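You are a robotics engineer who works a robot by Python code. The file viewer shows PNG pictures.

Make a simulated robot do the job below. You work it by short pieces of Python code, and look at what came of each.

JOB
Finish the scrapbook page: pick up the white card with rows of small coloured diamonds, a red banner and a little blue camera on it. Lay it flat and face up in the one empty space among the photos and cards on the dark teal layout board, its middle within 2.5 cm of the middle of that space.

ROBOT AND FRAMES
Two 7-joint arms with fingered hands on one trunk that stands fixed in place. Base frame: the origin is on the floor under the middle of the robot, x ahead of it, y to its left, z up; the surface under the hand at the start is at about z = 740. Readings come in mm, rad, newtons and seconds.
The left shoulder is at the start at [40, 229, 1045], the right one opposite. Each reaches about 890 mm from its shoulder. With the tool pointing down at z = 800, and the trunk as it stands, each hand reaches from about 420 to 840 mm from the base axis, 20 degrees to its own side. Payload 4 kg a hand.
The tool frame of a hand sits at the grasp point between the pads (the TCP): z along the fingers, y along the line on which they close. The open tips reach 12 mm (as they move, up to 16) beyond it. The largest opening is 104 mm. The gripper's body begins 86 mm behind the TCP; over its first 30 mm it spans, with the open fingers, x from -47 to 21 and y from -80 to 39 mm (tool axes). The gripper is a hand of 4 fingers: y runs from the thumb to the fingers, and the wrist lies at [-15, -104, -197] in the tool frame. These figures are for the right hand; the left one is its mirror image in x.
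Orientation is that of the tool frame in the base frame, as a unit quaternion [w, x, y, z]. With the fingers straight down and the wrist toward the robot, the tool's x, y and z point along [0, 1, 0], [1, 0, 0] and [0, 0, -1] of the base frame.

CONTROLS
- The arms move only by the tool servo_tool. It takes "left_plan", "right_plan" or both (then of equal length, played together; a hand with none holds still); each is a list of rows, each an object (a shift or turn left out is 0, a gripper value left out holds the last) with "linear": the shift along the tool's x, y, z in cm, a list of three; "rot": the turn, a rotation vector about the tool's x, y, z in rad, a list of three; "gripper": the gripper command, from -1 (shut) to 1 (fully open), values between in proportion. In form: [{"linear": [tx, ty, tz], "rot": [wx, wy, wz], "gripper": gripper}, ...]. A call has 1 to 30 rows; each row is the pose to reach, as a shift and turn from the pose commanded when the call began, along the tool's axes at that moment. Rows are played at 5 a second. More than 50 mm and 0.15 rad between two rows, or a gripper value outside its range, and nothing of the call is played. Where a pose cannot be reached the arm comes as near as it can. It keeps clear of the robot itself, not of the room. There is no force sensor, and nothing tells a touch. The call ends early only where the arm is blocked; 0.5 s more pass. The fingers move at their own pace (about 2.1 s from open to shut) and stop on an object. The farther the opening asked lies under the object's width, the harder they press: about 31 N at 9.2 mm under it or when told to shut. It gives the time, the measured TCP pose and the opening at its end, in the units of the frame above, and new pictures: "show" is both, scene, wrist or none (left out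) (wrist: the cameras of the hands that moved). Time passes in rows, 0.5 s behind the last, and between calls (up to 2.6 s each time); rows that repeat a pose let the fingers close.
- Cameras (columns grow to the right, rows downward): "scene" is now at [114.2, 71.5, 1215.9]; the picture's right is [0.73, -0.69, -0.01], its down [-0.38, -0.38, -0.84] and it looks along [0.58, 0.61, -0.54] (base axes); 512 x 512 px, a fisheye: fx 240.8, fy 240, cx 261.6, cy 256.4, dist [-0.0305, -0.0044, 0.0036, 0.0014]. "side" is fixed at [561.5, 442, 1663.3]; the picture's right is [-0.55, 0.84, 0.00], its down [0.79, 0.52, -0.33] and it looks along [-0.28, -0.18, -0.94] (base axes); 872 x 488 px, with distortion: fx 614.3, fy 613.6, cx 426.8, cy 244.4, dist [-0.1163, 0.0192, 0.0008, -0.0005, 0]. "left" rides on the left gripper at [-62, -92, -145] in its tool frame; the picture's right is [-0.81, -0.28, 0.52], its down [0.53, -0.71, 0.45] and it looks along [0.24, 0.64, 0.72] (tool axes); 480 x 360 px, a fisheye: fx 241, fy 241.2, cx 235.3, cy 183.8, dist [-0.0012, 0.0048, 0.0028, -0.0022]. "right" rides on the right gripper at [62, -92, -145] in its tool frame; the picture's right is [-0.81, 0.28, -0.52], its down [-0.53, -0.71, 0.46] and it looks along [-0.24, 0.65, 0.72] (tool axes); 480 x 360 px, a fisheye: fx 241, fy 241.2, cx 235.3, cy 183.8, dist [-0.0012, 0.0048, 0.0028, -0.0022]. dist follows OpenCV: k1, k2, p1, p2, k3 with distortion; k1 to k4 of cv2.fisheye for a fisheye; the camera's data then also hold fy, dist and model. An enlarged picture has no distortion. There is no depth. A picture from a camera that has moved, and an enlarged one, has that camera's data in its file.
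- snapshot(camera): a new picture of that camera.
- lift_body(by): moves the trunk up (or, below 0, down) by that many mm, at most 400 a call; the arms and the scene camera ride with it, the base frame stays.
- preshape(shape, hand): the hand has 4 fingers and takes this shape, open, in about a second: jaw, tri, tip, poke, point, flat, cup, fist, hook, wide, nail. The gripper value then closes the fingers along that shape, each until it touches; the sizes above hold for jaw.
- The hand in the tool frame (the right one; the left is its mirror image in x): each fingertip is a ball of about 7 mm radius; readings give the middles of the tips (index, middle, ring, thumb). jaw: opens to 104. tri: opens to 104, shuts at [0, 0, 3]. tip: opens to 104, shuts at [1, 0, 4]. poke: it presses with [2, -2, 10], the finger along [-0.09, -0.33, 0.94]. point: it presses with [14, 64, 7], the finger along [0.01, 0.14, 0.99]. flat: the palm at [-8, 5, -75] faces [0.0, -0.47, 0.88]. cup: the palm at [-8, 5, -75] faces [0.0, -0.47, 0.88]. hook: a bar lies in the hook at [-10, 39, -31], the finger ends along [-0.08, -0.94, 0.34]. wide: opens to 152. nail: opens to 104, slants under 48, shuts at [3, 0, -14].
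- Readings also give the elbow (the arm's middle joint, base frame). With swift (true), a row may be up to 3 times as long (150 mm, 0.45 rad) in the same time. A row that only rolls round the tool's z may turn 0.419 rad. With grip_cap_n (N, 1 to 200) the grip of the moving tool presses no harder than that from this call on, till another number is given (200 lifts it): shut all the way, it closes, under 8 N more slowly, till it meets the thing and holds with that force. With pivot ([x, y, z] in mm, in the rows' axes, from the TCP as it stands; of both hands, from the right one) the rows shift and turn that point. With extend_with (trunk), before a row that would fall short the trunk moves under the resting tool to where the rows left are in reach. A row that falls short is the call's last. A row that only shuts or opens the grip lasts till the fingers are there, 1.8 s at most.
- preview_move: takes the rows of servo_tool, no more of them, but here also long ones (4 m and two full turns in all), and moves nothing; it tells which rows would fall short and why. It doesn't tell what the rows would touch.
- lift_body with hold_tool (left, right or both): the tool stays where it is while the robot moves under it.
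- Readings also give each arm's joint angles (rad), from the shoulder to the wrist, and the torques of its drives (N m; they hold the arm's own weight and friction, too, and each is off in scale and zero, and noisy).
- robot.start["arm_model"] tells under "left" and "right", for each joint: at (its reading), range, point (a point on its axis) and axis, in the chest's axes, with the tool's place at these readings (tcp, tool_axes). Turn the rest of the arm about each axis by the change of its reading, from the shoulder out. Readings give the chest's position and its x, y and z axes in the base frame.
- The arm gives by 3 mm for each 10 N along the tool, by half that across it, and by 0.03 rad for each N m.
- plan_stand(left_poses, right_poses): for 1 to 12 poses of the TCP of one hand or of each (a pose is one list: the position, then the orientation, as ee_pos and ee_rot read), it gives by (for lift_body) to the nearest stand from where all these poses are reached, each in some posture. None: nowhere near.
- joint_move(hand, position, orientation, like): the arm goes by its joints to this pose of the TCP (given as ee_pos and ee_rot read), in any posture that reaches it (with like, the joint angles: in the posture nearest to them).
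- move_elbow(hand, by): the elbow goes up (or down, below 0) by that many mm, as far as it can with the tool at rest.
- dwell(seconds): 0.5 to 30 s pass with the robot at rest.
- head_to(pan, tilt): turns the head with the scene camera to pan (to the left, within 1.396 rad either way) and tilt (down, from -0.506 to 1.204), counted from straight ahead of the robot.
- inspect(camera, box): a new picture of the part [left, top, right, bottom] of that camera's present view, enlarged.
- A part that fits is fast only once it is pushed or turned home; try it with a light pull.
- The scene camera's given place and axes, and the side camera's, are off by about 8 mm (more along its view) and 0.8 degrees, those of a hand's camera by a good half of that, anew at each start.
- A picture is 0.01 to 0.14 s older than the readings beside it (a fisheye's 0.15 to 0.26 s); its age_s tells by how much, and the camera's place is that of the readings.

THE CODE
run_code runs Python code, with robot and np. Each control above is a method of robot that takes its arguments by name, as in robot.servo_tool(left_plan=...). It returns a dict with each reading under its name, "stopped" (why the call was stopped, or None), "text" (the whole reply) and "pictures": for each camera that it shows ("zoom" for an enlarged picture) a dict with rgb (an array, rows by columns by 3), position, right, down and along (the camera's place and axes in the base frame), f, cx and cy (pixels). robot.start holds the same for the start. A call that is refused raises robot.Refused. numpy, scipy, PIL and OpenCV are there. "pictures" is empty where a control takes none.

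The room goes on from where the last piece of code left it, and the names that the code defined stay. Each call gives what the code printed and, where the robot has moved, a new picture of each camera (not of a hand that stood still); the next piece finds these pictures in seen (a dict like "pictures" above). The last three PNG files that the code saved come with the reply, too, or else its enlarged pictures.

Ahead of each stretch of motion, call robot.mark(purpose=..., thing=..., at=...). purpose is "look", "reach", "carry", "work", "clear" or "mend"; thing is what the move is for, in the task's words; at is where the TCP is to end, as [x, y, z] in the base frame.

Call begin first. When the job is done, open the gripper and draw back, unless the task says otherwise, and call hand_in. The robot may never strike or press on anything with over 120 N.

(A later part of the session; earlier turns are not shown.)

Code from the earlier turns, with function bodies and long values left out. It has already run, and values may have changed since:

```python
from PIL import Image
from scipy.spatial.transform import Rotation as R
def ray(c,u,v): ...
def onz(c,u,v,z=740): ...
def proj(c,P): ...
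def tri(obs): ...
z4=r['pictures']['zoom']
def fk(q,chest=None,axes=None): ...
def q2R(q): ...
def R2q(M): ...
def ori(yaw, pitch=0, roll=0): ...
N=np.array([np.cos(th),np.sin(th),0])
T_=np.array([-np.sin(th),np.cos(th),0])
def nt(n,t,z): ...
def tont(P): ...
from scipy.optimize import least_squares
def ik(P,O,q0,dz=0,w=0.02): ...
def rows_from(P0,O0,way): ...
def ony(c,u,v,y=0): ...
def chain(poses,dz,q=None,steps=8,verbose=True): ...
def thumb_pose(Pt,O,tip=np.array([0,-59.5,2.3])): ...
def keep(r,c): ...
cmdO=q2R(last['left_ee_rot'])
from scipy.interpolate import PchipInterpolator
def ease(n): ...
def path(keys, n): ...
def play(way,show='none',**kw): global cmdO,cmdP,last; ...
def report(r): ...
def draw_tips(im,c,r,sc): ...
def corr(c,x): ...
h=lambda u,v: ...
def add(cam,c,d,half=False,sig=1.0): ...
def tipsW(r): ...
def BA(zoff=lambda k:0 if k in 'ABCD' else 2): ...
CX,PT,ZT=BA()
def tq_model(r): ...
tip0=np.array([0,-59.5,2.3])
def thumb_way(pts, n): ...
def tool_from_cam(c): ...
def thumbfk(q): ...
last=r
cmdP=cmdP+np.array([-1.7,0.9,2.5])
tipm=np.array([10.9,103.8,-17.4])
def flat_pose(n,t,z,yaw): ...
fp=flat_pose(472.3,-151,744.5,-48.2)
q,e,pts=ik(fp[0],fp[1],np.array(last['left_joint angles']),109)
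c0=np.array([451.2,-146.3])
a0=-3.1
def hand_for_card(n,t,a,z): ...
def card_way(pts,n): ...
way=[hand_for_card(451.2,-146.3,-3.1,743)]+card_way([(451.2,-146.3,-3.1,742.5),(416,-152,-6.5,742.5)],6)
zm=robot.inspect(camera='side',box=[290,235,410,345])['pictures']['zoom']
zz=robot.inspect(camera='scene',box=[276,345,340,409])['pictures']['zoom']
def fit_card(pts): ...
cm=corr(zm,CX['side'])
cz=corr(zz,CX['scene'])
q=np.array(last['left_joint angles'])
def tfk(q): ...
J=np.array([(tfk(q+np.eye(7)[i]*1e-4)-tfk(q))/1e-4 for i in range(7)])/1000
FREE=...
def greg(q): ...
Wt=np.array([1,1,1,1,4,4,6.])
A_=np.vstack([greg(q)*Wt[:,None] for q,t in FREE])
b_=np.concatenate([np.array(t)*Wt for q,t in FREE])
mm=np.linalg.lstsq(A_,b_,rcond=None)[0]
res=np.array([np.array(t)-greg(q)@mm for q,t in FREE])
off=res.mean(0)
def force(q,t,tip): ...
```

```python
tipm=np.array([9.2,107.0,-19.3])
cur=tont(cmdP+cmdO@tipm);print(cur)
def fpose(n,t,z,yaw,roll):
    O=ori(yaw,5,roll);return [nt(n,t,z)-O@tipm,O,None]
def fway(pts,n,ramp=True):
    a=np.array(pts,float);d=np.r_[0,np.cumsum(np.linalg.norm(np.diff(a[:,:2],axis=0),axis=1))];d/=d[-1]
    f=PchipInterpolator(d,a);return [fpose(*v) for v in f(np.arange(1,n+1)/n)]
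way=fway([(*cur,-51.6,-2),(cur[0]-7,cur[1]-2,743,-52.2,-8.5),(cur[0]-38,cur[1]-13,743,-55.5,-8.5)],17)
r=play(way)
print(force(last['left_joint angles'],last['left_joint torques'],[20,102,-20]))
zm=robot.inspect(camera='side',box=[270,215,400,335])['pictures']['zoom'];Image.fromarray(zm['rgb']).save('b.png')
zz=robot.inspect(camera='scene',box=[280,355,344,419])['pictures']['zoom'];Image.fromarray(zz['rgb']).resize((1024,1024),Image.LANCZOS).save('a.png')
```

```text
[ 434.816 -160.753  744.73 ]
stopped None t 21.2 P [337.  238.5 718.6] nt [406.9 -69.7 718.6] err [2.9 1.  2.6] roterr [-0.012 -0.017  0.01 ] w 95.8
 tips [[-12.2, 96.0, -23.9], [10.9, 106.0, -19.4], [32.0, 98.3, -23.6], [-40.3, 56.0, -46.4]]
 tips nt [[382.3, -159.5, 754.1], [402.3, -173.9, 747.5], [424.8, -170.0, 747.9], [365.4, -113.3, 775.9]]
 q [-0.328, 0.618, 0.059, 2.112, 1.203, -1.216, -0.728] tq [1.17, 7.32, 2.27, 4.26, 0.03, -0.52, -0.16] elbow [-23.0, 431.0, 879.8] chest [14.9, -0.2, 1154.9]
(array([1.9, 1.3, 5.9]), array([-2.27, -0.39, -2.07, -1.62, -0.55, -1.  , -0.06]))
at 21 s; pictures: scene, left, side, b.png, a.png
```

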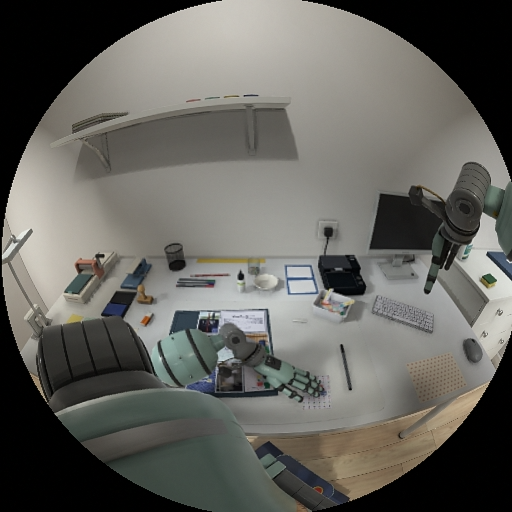

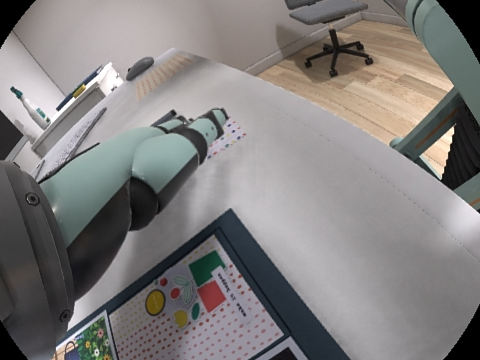

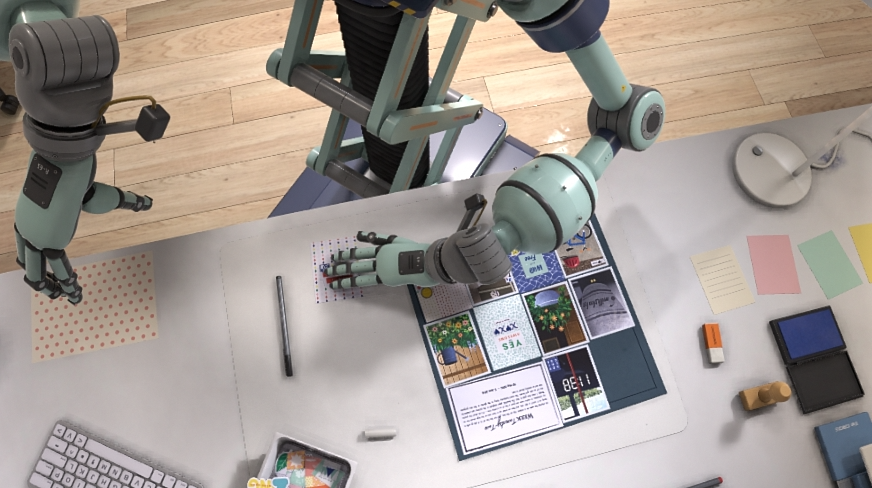

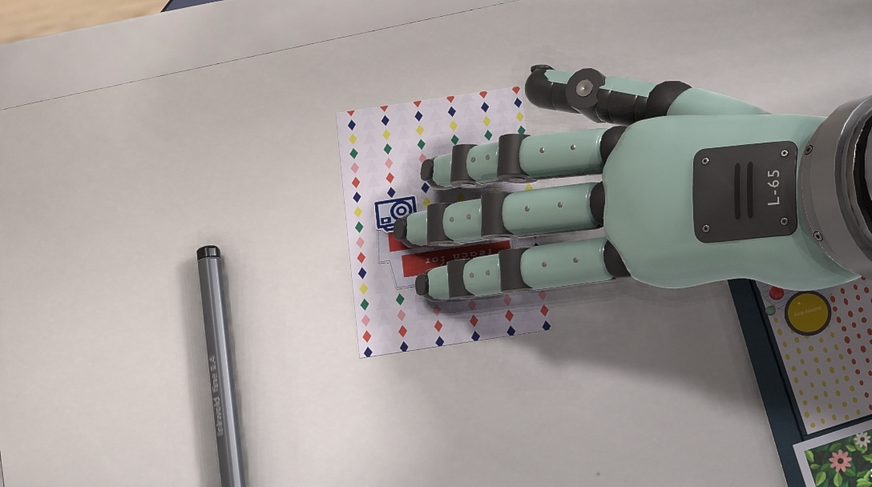

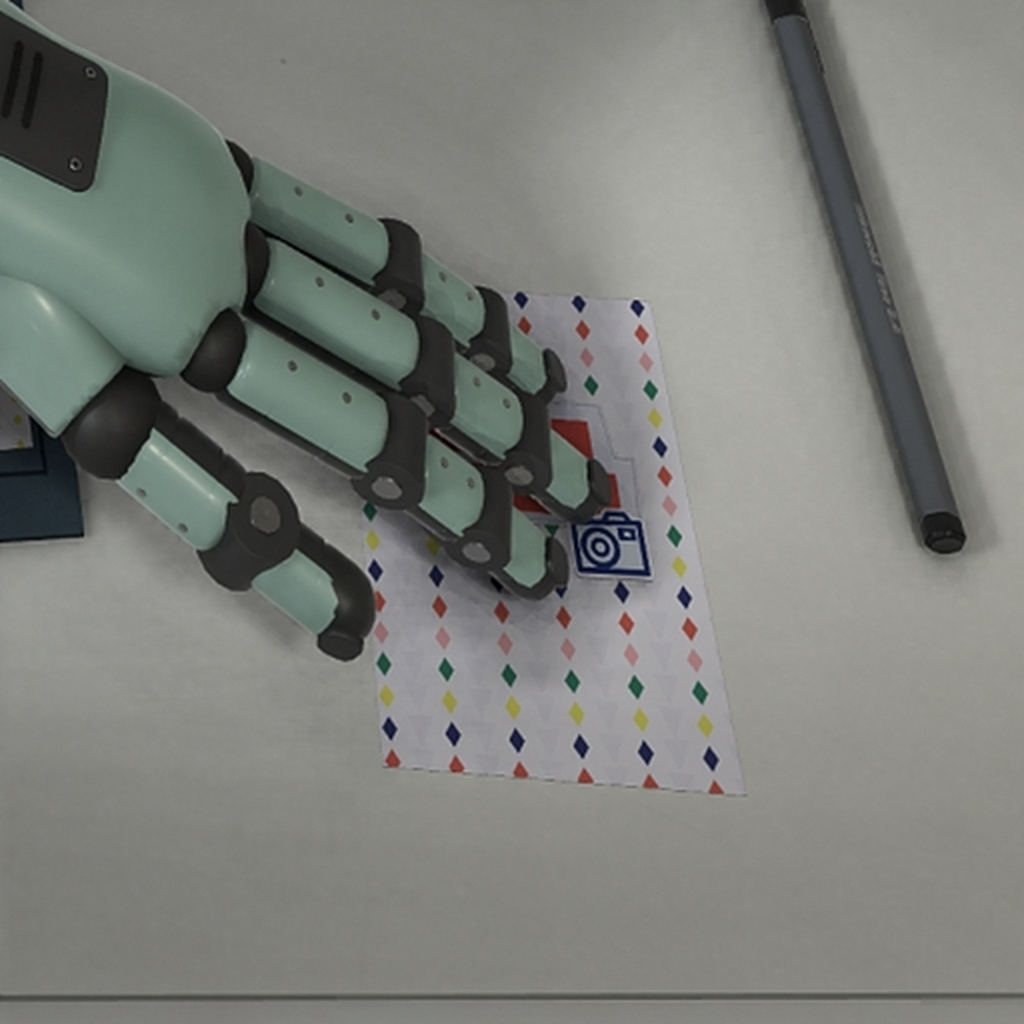

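```python
cm=corr(zm,CX['side'])
print(fit_card({k:tont(onz(cm,*p,741)) for k,p in dict(A=(336,112),C=(553,330),D=(360,358)).items()}))
cur=tont(cmdP+cmdO@tipm);print(cur)
way=fway([(*cur,-55.5,-8.5),(cur[0]-36,cur[1]-19,742.8,-62,-8.5),(cur[0]-66,cur[1]-44,742.8,-68,-8.5)],27)
pv=robot.preview_move(left_plan=rows_from(cmdP,cmdO,way));print(pv['text'][:200])
r=play(way)
print(force(last['left_joint angles'],last['left_joint torques'],[20,102,-20]))
zm=robot.inspect(camera='side',box=[235,175,365,295])['pictures']['zoom'];Image.fromarray(zm['rgb']).save('b.png')
zz=robot.inspect(camera='scene',box=[300,372,370,442])['pictures']['zoom'];Image.fromarray(zz['rgb']).resize((1024,1024),Image.LANCZOS).save('a.png')
```

```text
(array([ 396.7, -162.7,   -3.1]), 0.3)
[ 396.816 -173.753  743.   ]
every row is in reach
left fingertips at the last pose, as now bent (base frame): [[366.0, 83.0, 749.0], [389.0, 81.0, 741.0], [407.0, 97.0, 742.0], [327.0, 113.0, 772.0]]
stopped None t 27.1 P [339.8 172.  718.5] nt [ 361.9 -118.7  718.5] err [ 2.3 -0.9  2.7] roterr [-0.016 -0.016 -0.   ] w 95.8
 tips [[-12.2, 96.0, -23.9], [10.1, 104.4, -19.4], [32.3, 97.3, -22.4], [-40.3, 56.0, -46.4]]
 tips nt [[317.5, -200.5, 754.0], [333.7, -217.4, 747.4], [357.1, -219.7, 746.6], [311.5, -151.7, 775.8]]
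 q [-0.15, 0.581, -0.161, 2.098, 1.162, -1.312, -0.756] tq [3.54, 6.16, 1.88, 3.59, -0.23, -0.45, -0.09] elbow [26.6, 415.0, 861.1] chest [16.0, -0.4, 1152.8]
(array([1.6, 2.2, 7.3]), array([-1.83, -0.09, -2.05, -2.44, -0.84, -0.92,  0.01]))
at 27 s; pictures: scene, left, side, b.png, a.png
```

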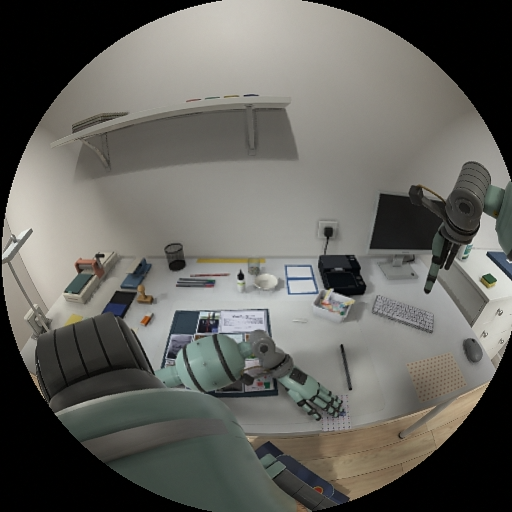

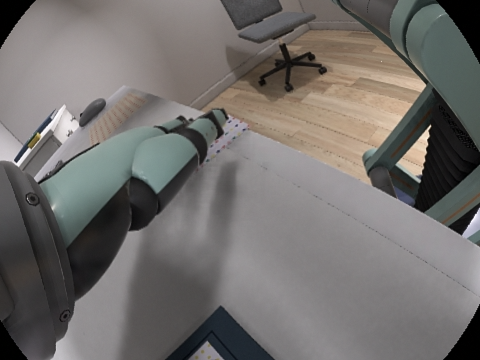

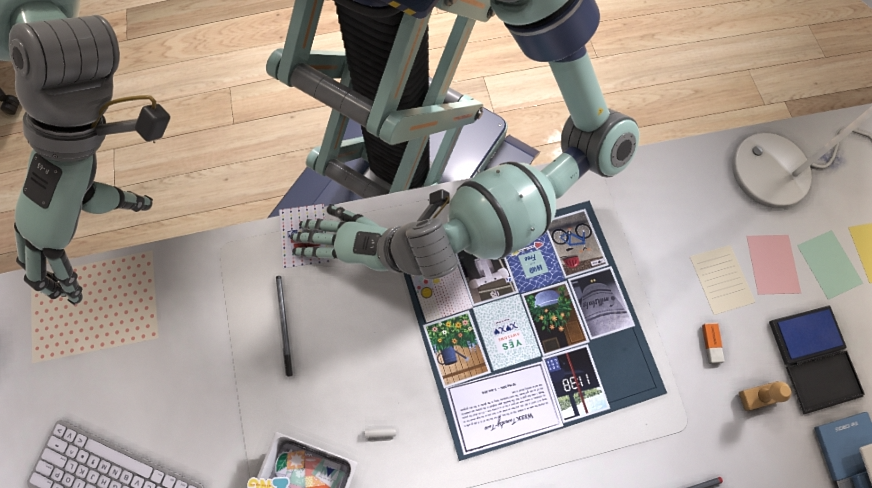

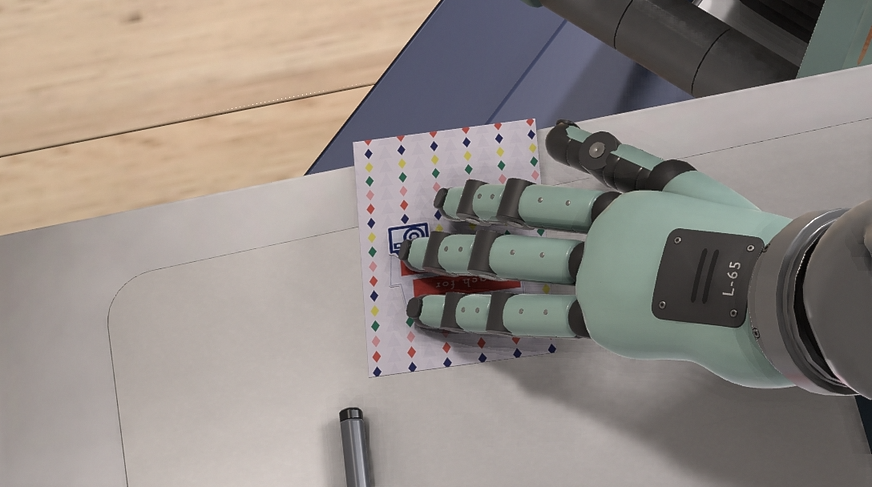

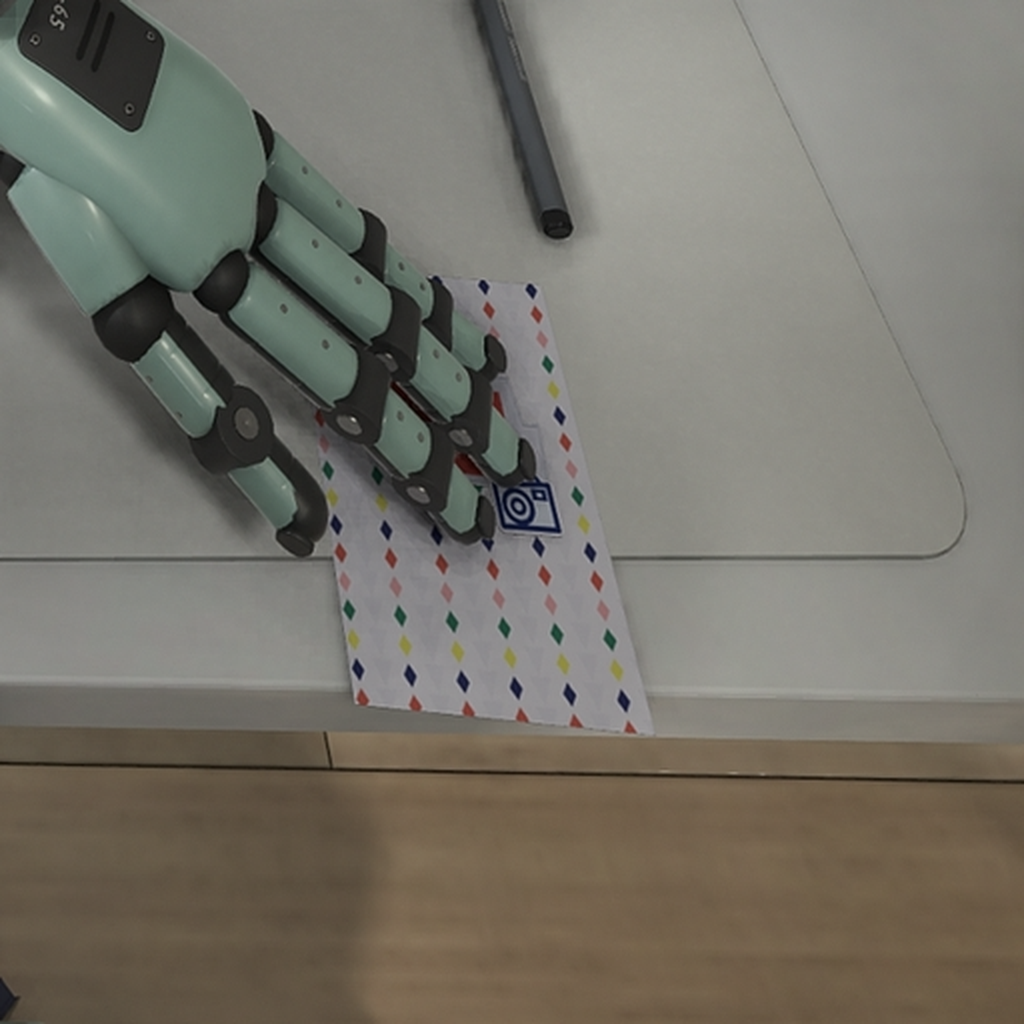

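```python
cm=corr(zm,CX['side'])
print(fit_card({k:tont(onz(cm,*p,741)) for k,p in dict(A=(353,142),B=(536,118),D=(370,377)).items()}))
print('edge',[tont(onz(cm,*p,739.5)).round(1) for p in [(0,235),(306,174),(545,128),(871,66)]])
print('mat',[tont(onz(cm,*p,740.5)).round(1) for p in [(155,269),(358,228),(690,153),(871,118),(108,320),(127,486)]])
c4=corr(z4,CX['side']);print('mat before',[tont(onz(c4,*p,740.5)).round(1) for p in [(145,284),(500,205),(871,129),(105,325),(123,486)]])
print('pen',tont(onz(cm,350,410,745)),tont(onz(c4,310,398,745)))
cz=corr(zz,CX['scene'])
print(fit_card({k:tont(onz(cz,*h(*p),741)) for k,p in dict(A=(654,736),B=(354,705),D=(541,284)).items()}))
print('edge',[tont(onz(cz,*h(*p),739.5)).round(1) for p in [(0,683),(350,690),(650,696),(1020,703)]])
zn=robot.inspect(camera='left',box=[195,95,275,175])['pictures']['zoom'];Image.fromarray(zn['rgb']).resize((960,960),Image.LANCZOS).save('a.png')
zo=robot.inspect(camera='right',box=[0,230,130,360])['pictures']['zoom'];Image.fromarray(zo['rgb']).resize((960,960),Image.LANCZOS).save('b.png')
zp=robot.inspect(camera='left',box=[330,0,480,260])['pictures']['zoom'];Image.fromarray(zp['rgb']).resize((960,960),Image.LANCZOS).save('c.png')
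```

```text
(array([ 329.2, -205. ,   -3.5]), 0.1)
edge [array([ 287. , -383.2,  739.5]), array([ 285.8, -259.8,  739.5]), array([ 285.6, -162. ,  739.5]), array([285.6, -26.4, 739.5])]
mat [array([ 314.7, -323.4,  740.5]), array([ 313.9, -241.9,  740.5]), array([ 309. , -105.9,  740.5]), array([308.9, -31. , 740.5]), array([ 332.4, -343.8,  740.5]), array([ 402. , -342.8,  740.5])]
mat before [array([ 316.2, -322.3,  740.5]), array([ 310.6, -147.3,  740.5]), array([308.1,  40.2, 740.5]), array([ 333.3, -343.2,  740.5]), array([ 414.9, -342.3,  740.5])]
pen [ 390.685 -253.71   745.   ] [ 391.582 -250.374  745.   ]
(array([ 331.3, -204.6,   -3.5]), 0.3)
edge [array([285.9, -74.7, 739.5]), array([ 286.2, -164.5,  739.5]), array([ 286.4, -240.9,  739.5]), array([ 286.7, -334.4,  739.5])]
at 27 s; pictures: a.png, b.png, c.png
```

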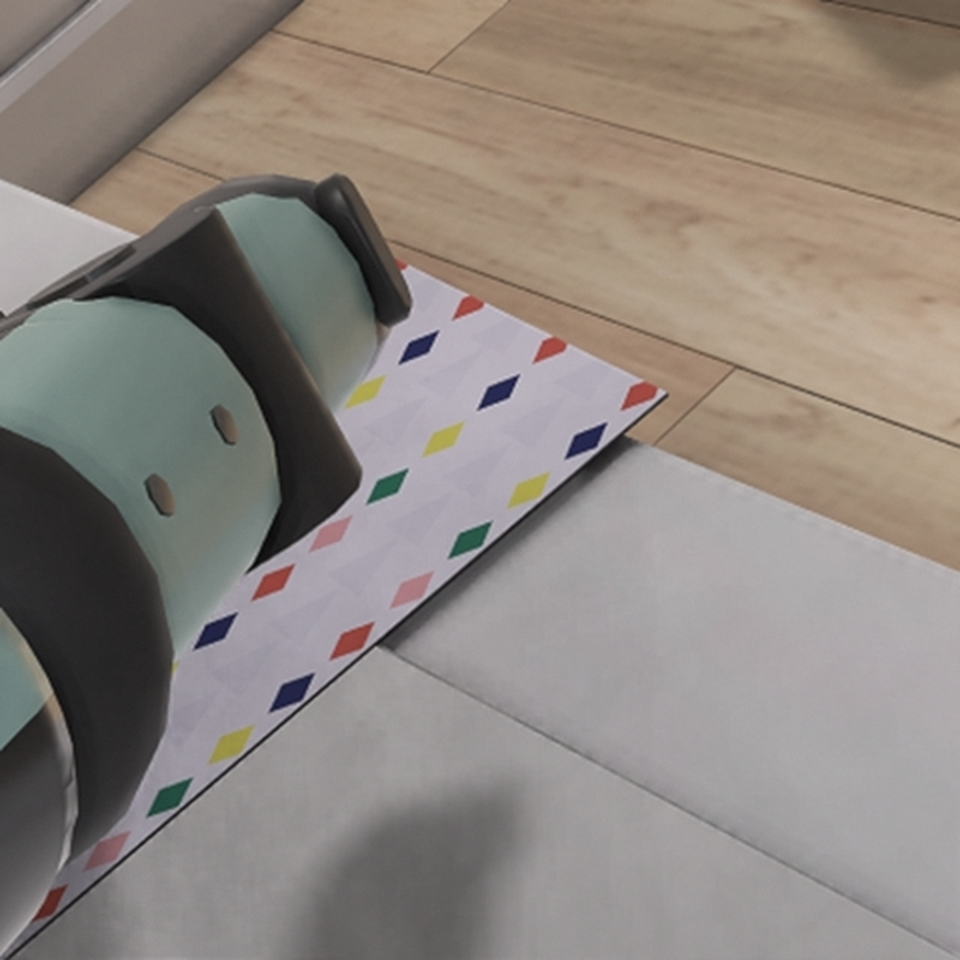

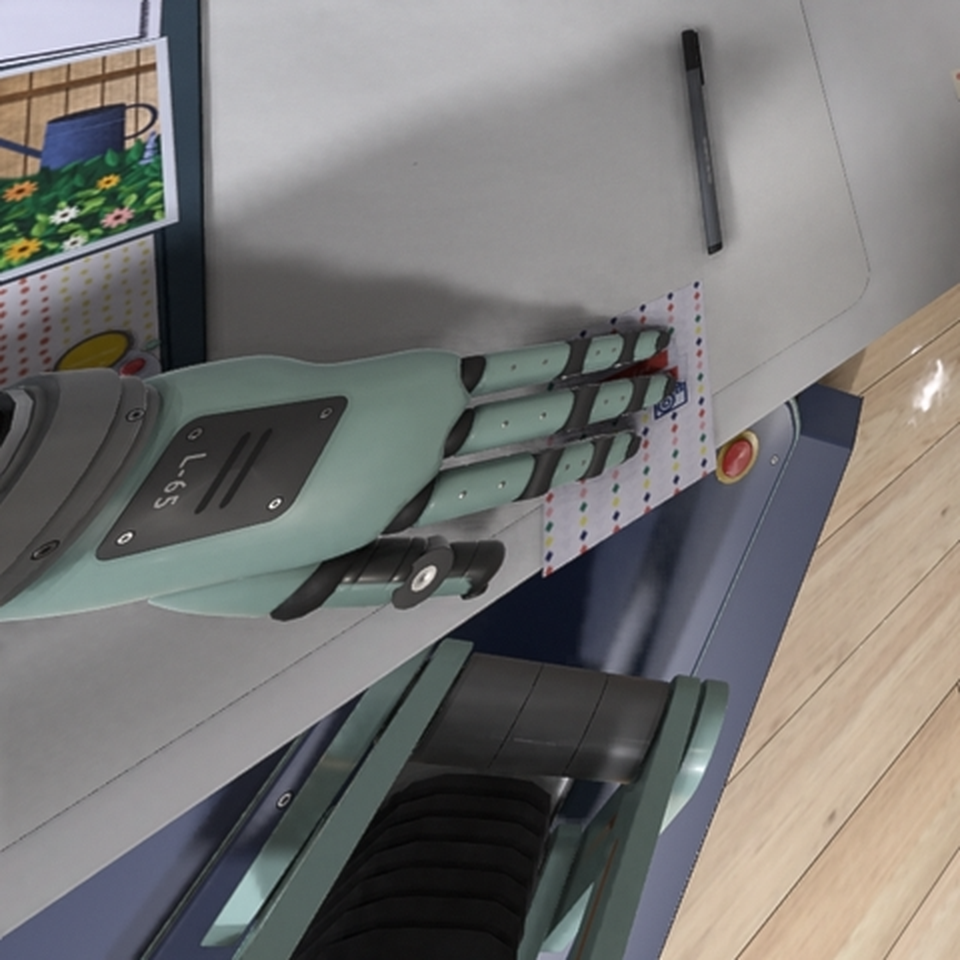

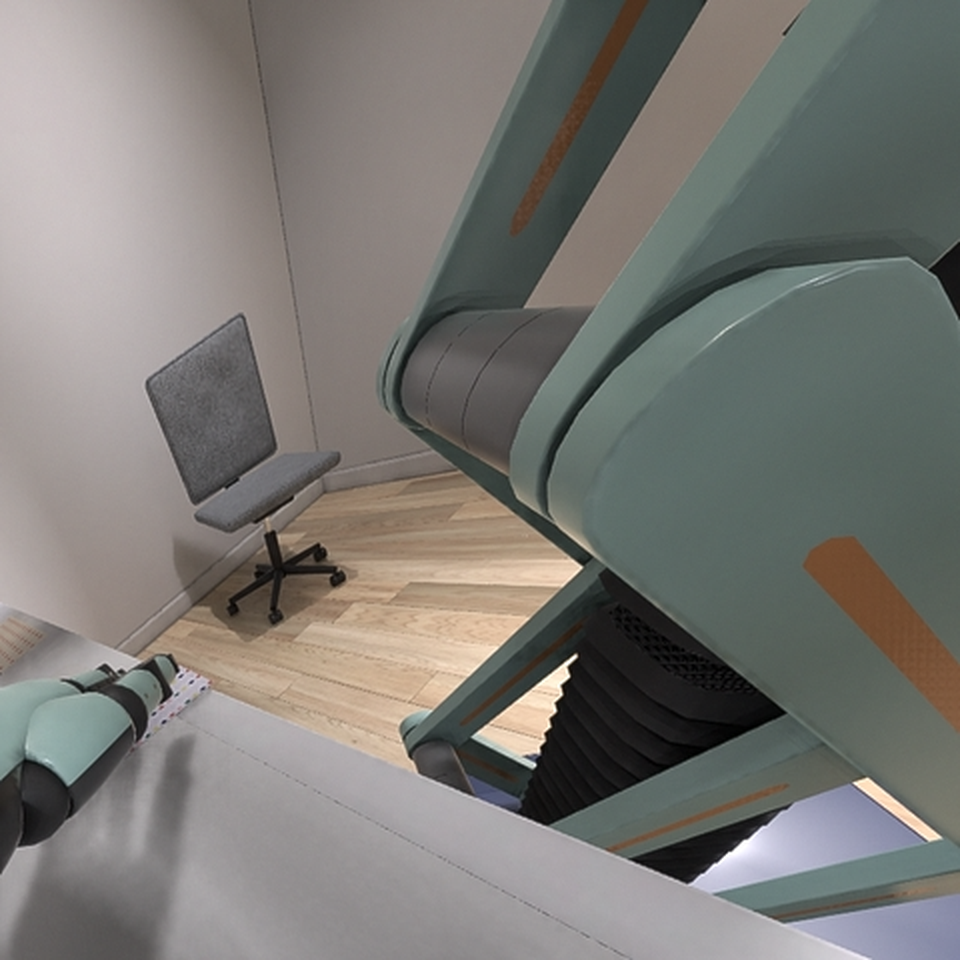

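```python
cur=tont(cmdP+cmdO@tipm)
way=fway([(*cur,-68,-8.5),(cur[0]-17,cur[1]-17,742.8,-68,-9.3),(cur[0]-32.5,cur[1]-37,742.8,-68,-10)],19)
Og=ori(-48.5,0,9)
pv=robot.preview_move(left_plan=rows_from(cmdP,cmdO,way+[(way[-1][0]+np.array([0,0,50]),way[-1][1]),(nt(264,-240,775),Og),(nt(264,-240,736),Og)]));print(pv['text'][:400])
if 'every row' in pv['text']:
    robot.mark(purpose='work',thing='white card: slide it over the table edge',at=[float(x) for x in way[-1][0]])
    r=play(way)
    print(force(last['left_joint angles'],last['left_joint torques'],[20,102,-20]))
    zm=robot.inspect(camera='side',box=[215,155,345,275])['pictures']['zoom'];Image.fromarray(zm['rgb']).save('b.png')
    zz=robot.inspect(camera='scene',box=[312,385,382,455])['pictures']['zoom'];Image.fromarray(zz['rgb']).resize((1024,1024),Image.LANCZOS).save('a.png')
    zn=robot.inspect(camera='left',box=[195,95,275,175])['pictures']['zoom'];Image.fromarray(zn['rgb']).resize((960,960),Image.LANCZOS).save('c.png')
```

```text
every row is in reach
left fingertips at the last pose, as now bent (base frame): [[409.0, -65.0, 758.0], [432.0, -57.0, 755.0], [442.0, -37.0, 762.0], [359.0, -56.0, 775.0]]
stopped None t 31.4 P [341.2 122.4 718.3] nt [ 327.8 -154.7  718.3] err [ 1.  -1.2  2.2] roterr [-0.019 -0.018 -0.004] w 95.8
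 tips [[-12.2, 96.0, -23.9], [11.0, 105.7, -18.2], [32.8, 98.4, -23.4], [-40.3, 56.0, -46.4]]
 tips nt [[283.8, -236.5, 754.4], [299.7, -255.0, 746.1], [323.2, -257.0, 746.9], [278.6, -187.8, 776.6]]
 q [-0.087, 0.49, -0.264, 2.096, 1.059, -1.339, -0.672] tq [4.72, 4.63, 1.71, 4.31, -0.1, -0.22, 0.01] elbow [43.5, 383.7, 847.4] chest [15.7, 0.1, 1154.5]
(array([1.2, 2.2, 6. ]), array([-1.25,  0.18, -1.62, -1.98, -0.69, -0.71,  0.11]))
at 31 s; pictures: scene, left, side, b.png, a.png, c.png
```

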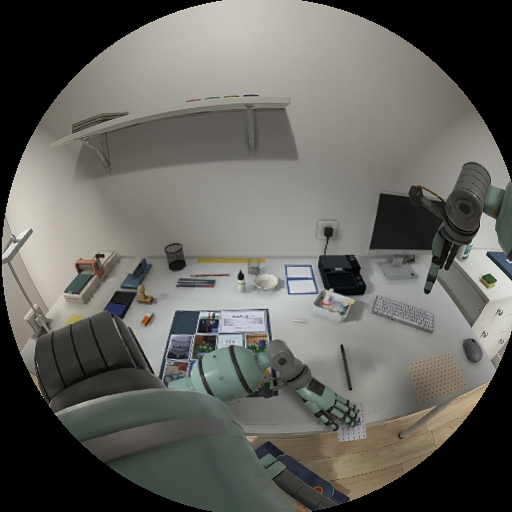

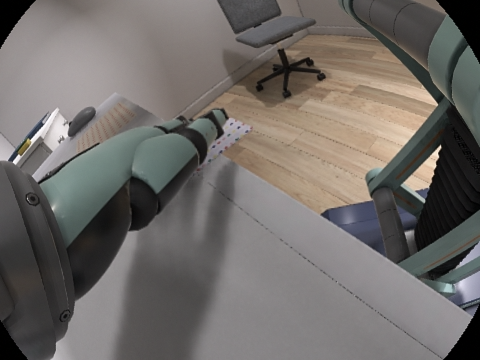

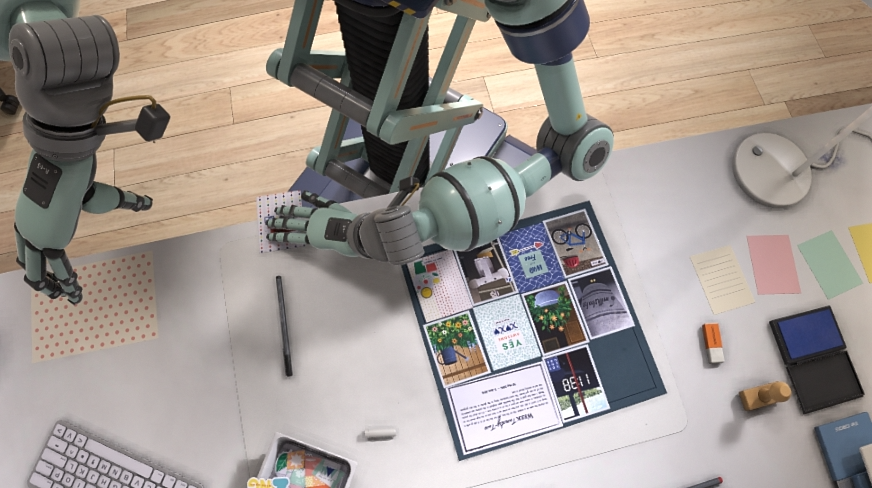

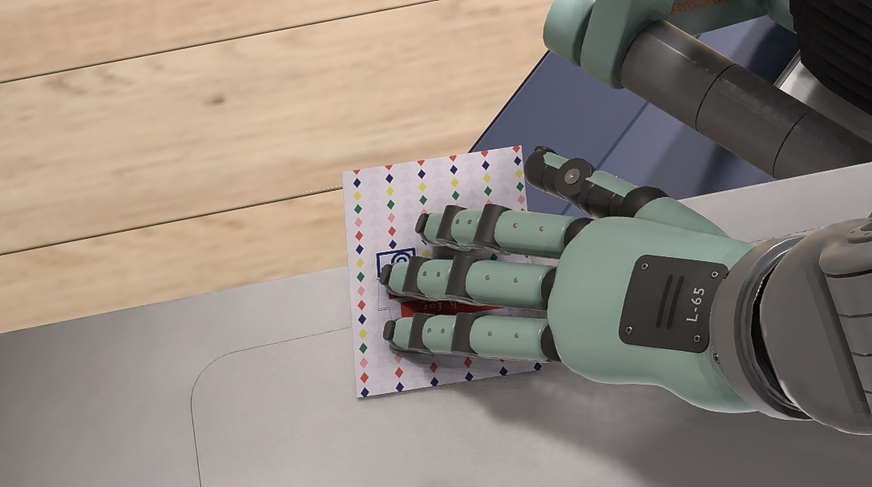

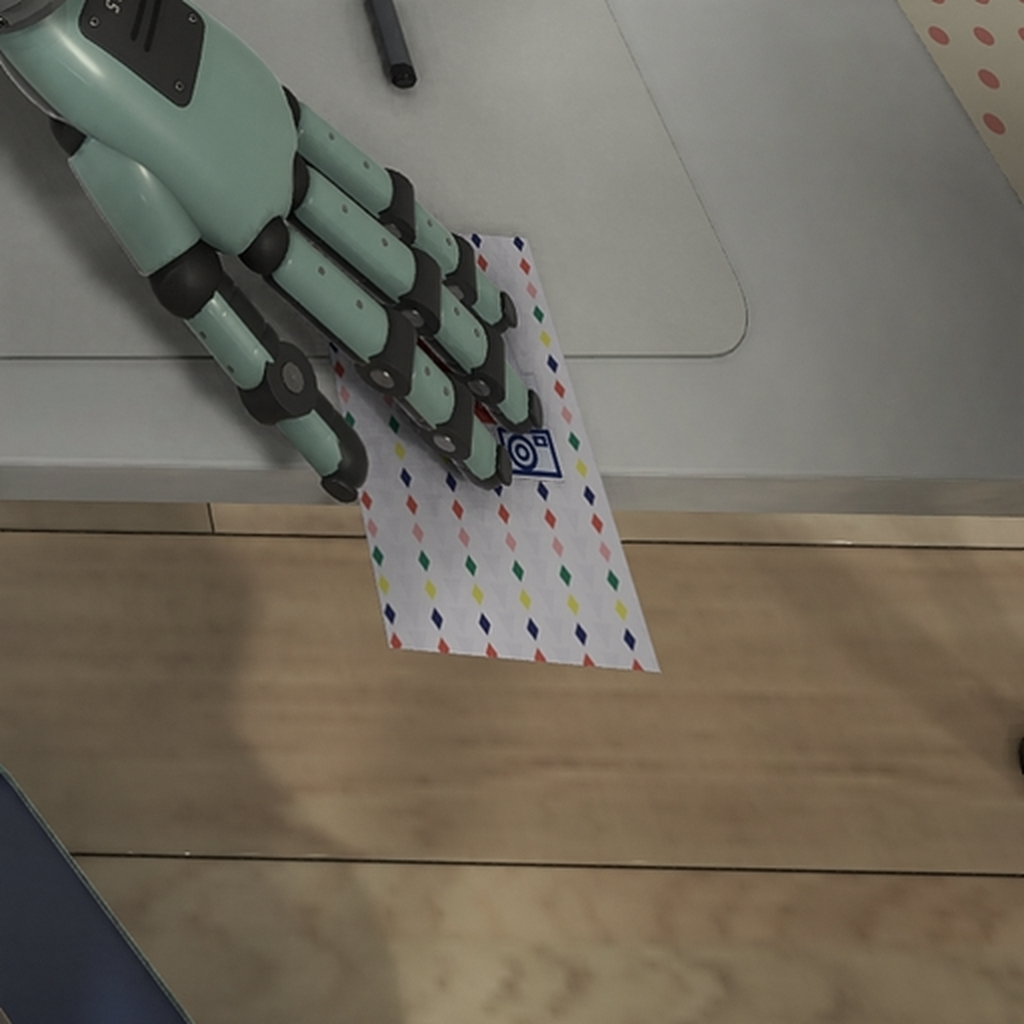

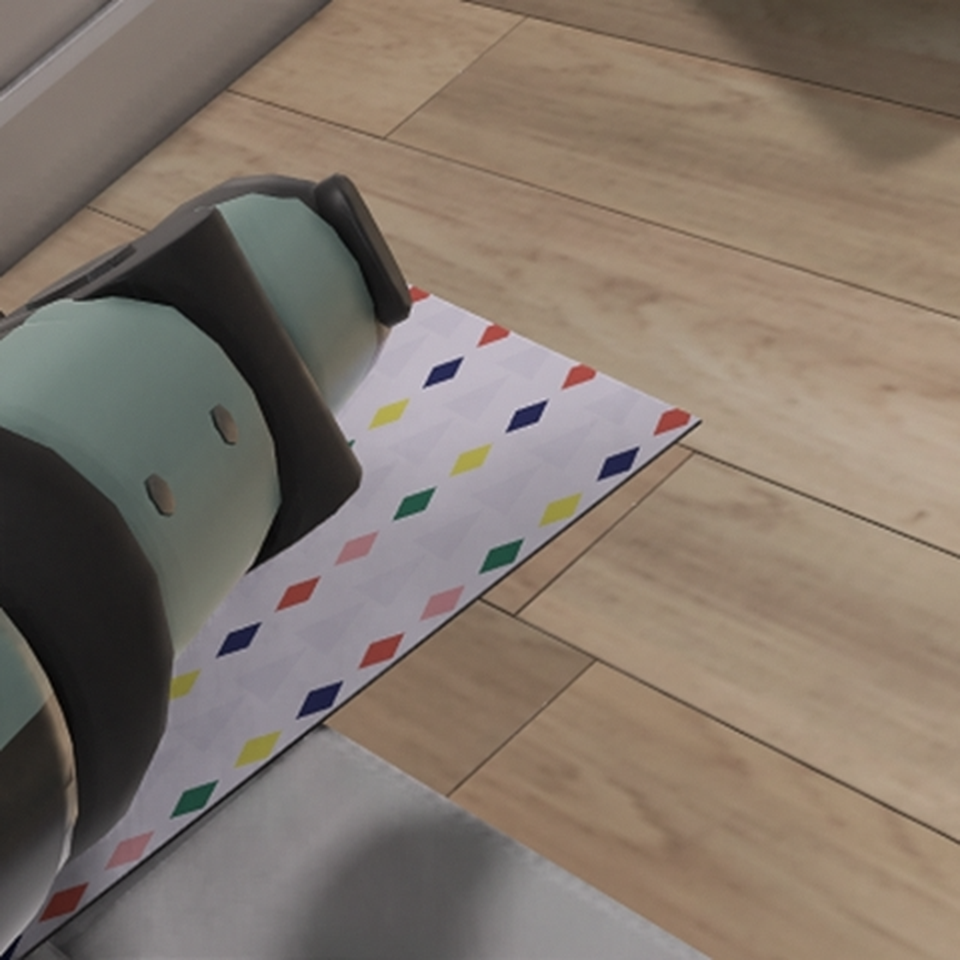

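```python
cm=corr(zm,CX['side']);cz=corr(zz,CX['scene'])
for k,a,b in [('A',(342,172),(661,672)),('B',(521,145),(389,648)),('D',(358,398),(528,237))]:
    P,e=tri([(cm,*a),(cz,*h(*b))]);print(k,tont(P).round(1),e)
print(fit_card({k:tont(onz(cm,*p,z)) for k,p,z in [('A',(342,172),737.5),('B',(521,145),737.5),('D',(358,398),743)]}))
robot.mark(purpose='reach',thing='white card: its overhanging end',at=[float(x) for x in nt(264,-240,737)])
up=[[cmdP+nt(a,0,b),cmdO,None] for a,b in [(1,2.5),(1.8,5.5),(2,10)]]
sP,sO=cmdP.copy(),cmdO.copy()
cmdP=up[-1][0]
rest=path([(cmdP+nt(-3,-4,16),cmdO),(nt(264,-240,775),Og)],8)
cmdP=sP
way=up+rest
print([round(float(min((w[0]+w[1]@np.array(t))[2] for t in last['left_fingertips'])),1) for w in way])
r=play(way)
r=robot.preshape(shape='tri',hand='left');last=r;report(r)
zm=robot.inspect(camera='side',box=[205,145,345,275])['pictures']['zoom'];Image.fromarray(zm['rgb']).save('b.png')
zz=robot.inspect(camera='scene',box=[312,380,392,460])['pictures']['zoom'];Image.fromarray(zz['rgb']).resize((1024,1024),Image.LANCZOS).save('a.png')
zn=robot.inspect(camera='left',box=[140,130,330,340])['pictures']['zoom'];im=Image.fromarray(zn['rgb']).resize((960,960),Image.LANCZOS);draw_tips(im,corr(zn,CX['left']),last,2);im.save('c.png')
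```

```text
A [ 245.1 -274.   740. ] [0.1, 0.1]
B [ 248.3 -200.   740.3] [0.3, 0.3]
D [ 346.  -278.3  744.1] [0.3, 0.3]
(array([ 296. , -239.3,   -2. ]), 0.4)
[743.8, 746.8, 751.3, 763.3, 772.8, 781.1, 787.8, 792.0, 794.0, 794.6, 794.7]
stopped None t 34.2 P [356.6  16.8 774.1] nt [ 264.  -240.3  774.1] err [ 0.2 -0.2 -0.9] roterr [0.001 0.003 0.002] w 95.8
 tips [[-12.2, 96.0, -23.9], [9.6, 106.0, -19.8], [33.0, 96.9, -23.9], [-40.3, 56.0, -46.4]]
 tips nt [[242.6, -335.2, 795.5], [264.2, -346.5, 794.8], [287.2, -338.8, 802.5], [213.8, -293.5, 813.5]]
 q [0.044, 0.216, -0.7, 2.321, 0.106, -1.543, -0.094] tq [5.52, -1.63, 1.61, 6.46, 0.05, 0.77, -0.12] elbow [77.3, 283.2, 814.4] chest [16.2, -0.0, 1154.1]
stopped None t 35.1 P [356.6  17.1 773.9] nt [ 264.2 -240.1  773.9] err [ 0.2  0.1 -1.1] roterr [ 0.001  0.005 -0.001] w 97.0
 tips [[-9.3, 61.0, 2.7], [9.2, 62.0, 3.9], [24.6, -7.4, -48.8], [-10.1, -52.9, 3.7]]
 tips nt [[251.7, -300.4, 769.6], [270.1, -302.5, 771.2], [281.5, -233.9, 825.9], [258.1, -186.7, 768.9]]
 q [0.042, 0.218, -0.698, 2.321, 0.11, -1.541, -0.096] tq [5.96, -1.75, 1.34, 6.41, -0.06, 0.56, -0.14] elbow [77.3, 283.2, 814.4] chest [16.1, 0.5, 1153.8]
at 35 s; pictures: scene, left, side, b.png, a.png, c.png
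```

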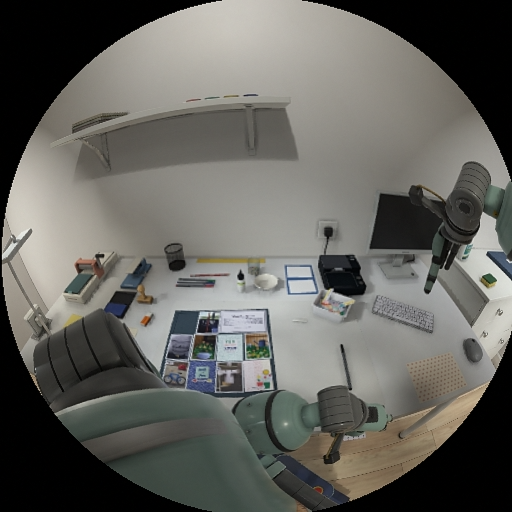

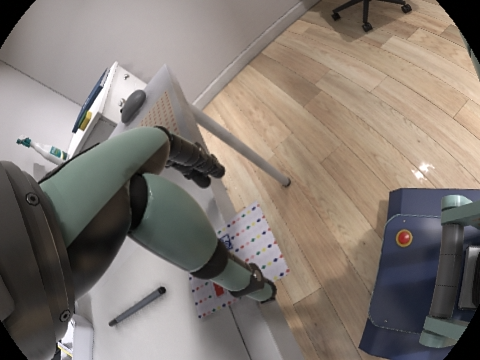

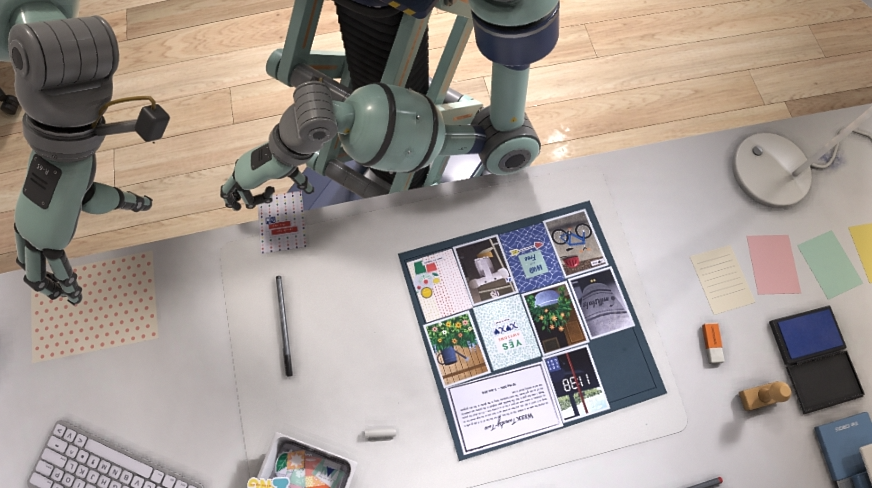

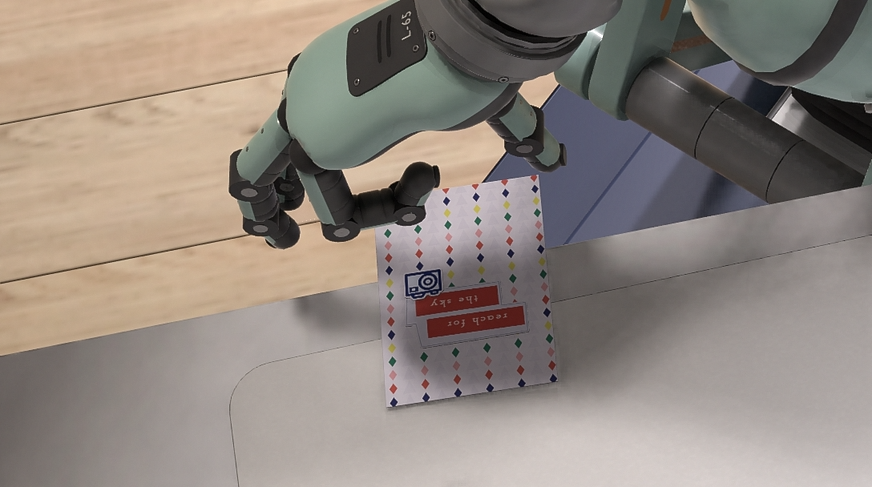

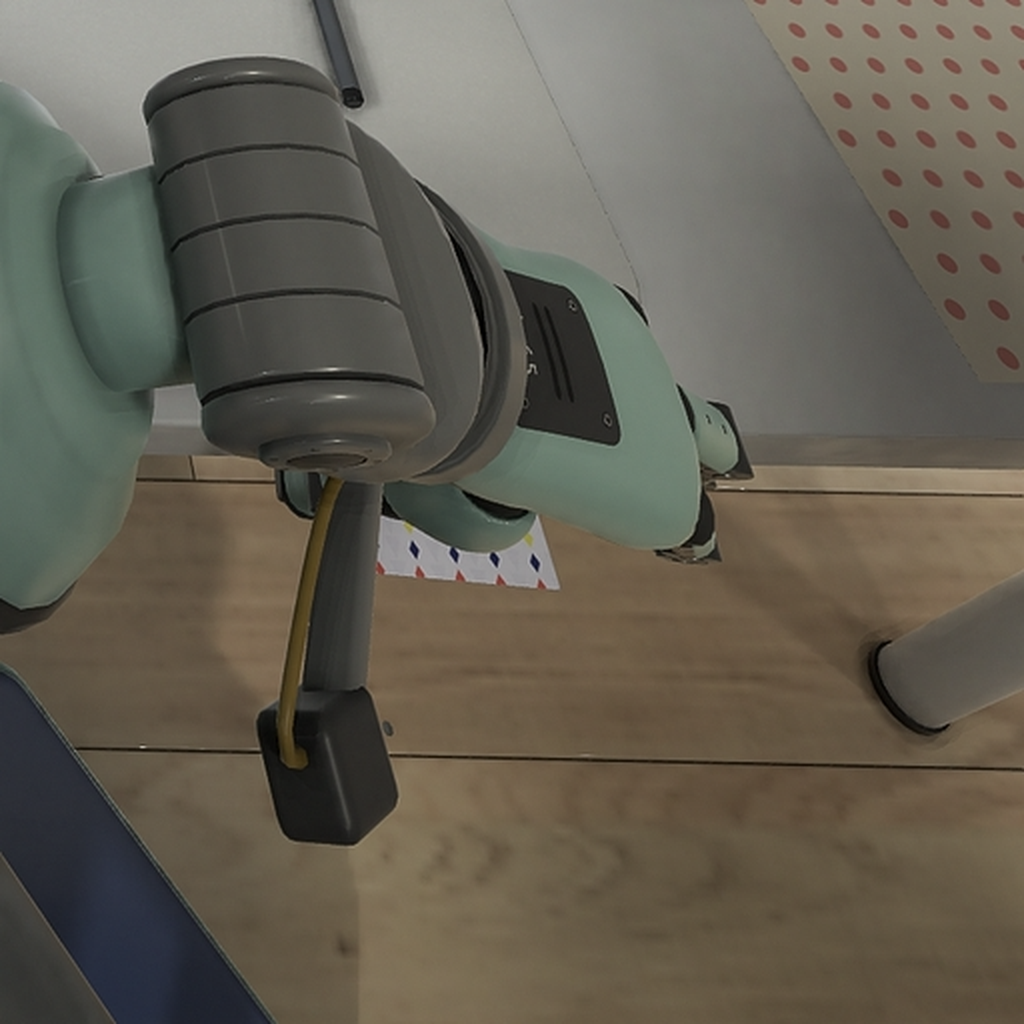

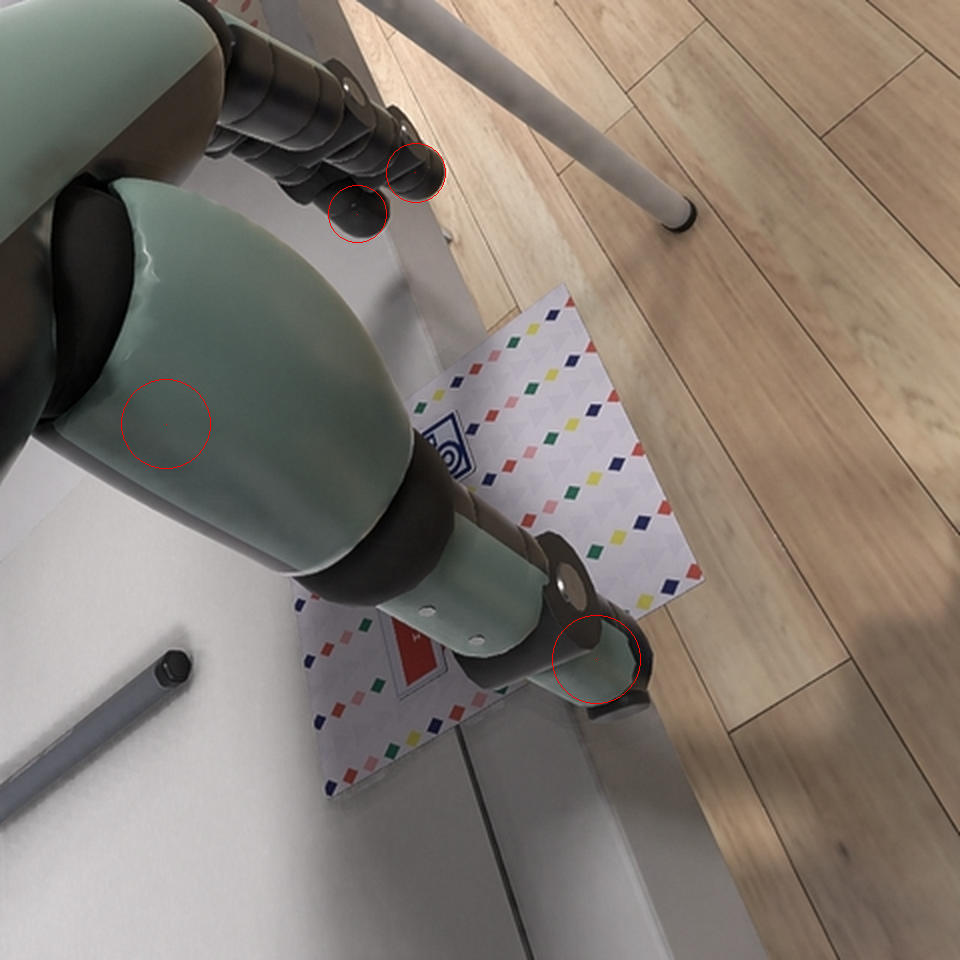

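```python
CM=dict(A=(-50.6,-37.1,0),B=(-50.6,37.1,0),C=(50.6,37.1,0),D=(50.6,-37.1,0))
Rnt=np.array([N,T_,[0,0,1]]).T
def card_pts(x):
    Rc=R.from_euler('ZYX',[x[3],-x[4],x[5]],degrees=True).as_matrix()  # yaw, far end up, left side up
    return {k:Rnt@(x[:3]+Rc@np.array(v)) for k,v in CM.items()}
def fit3(obs,x0):
    def f(x):
        p=card_pts(x);return np.concatenate([np.cross(p[k]-c['position'],ray(c,*uv))/s for c,k,uv,s in obs])
    s=least_squares(f,np.array(x0,float));print('card',s.x.round(1),'max res',abs(s.fun).max().round(2))
    for k,v in card_pts(s.x).items():print(' ',k,tont(v).round(1))
    return s.x
cm=corr(zm,CX['side']);cz=corr(zz,CX['scene']);cn=corr(zn,CX['left'])
obs=[(cm,'B',(538,175),1),(cm,'C',(558,381),1),(cm,'D',(387,407),1),(cz,'A',h(560,590),1),(cn,'A',h(564,282),.5),(cn,'B',h(705,580),.5),(cn,'C',h(328,799),.5)]
xc=fit3(obs,[296,-239,742,-2,3,0])
fit3(obs[4:]+[(cn,'D',h(564,282),1e6)],[296,-239,742,-2,3,0])
P,O=tool_from_cam(zn);print(tont(P))
for nm,a,b in [('thumb',(547,155),(607,657)),('middle',(285,233),(359,209)),('index',(288,194),(416,170))]:
    X,e=tri([(cm,*a),(cn,*h(*b))]);print(nm,tont(X).round(1),(O.T@(X-P)).round(1),e)
zo=robot.inspect(camera='right',box=[0,240,150,360])['pictures']['zoom'];Image.fromarray(zo['rgb']).resize((960,960),Image.LANCZOS).save('b.png')
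zq=robot.inspect(camera='side',box=[300,50,540,210])['pictures']['zoom'];Image.fromarray(zq['rgb']).save('a.png')
```

```text
card [ 297.2 -237.8  738.6   -2.4    3.1   -0.5] max res 2.09
  A [ 245.1 -272.7  736.2]
  B [ 248.3 -198.6  735.6]
  C [ 349.2 -202.8  741. ]
  D [ 346.1 -277.   741.6]
card [ 295.9 -236.7  740.2   -2.8    2.1    0.4] max res 0.0
  A [ 243.6 -271.3  738.1]
  B [ 247.2 -197.2  738.6]
  C [ 348.2 -202.1  742.2]
  D [ 344.6 -276.2  741.7]
[ 262.396 -240.447  775.169]
thumb [ 256.2 -188.1  768.8] [-10.3 -51.8   5. ] [1.8, 1.8]
middle [ 269.9 -304.9  770.2] [10.6 63.9  6.4] [0.0, 0.0]
index [ 251.5 -301.9  769.3] [-7.8 62.   4.5] [0.2, 0.2]
at 35 s; pictures: b.png, a.png
```

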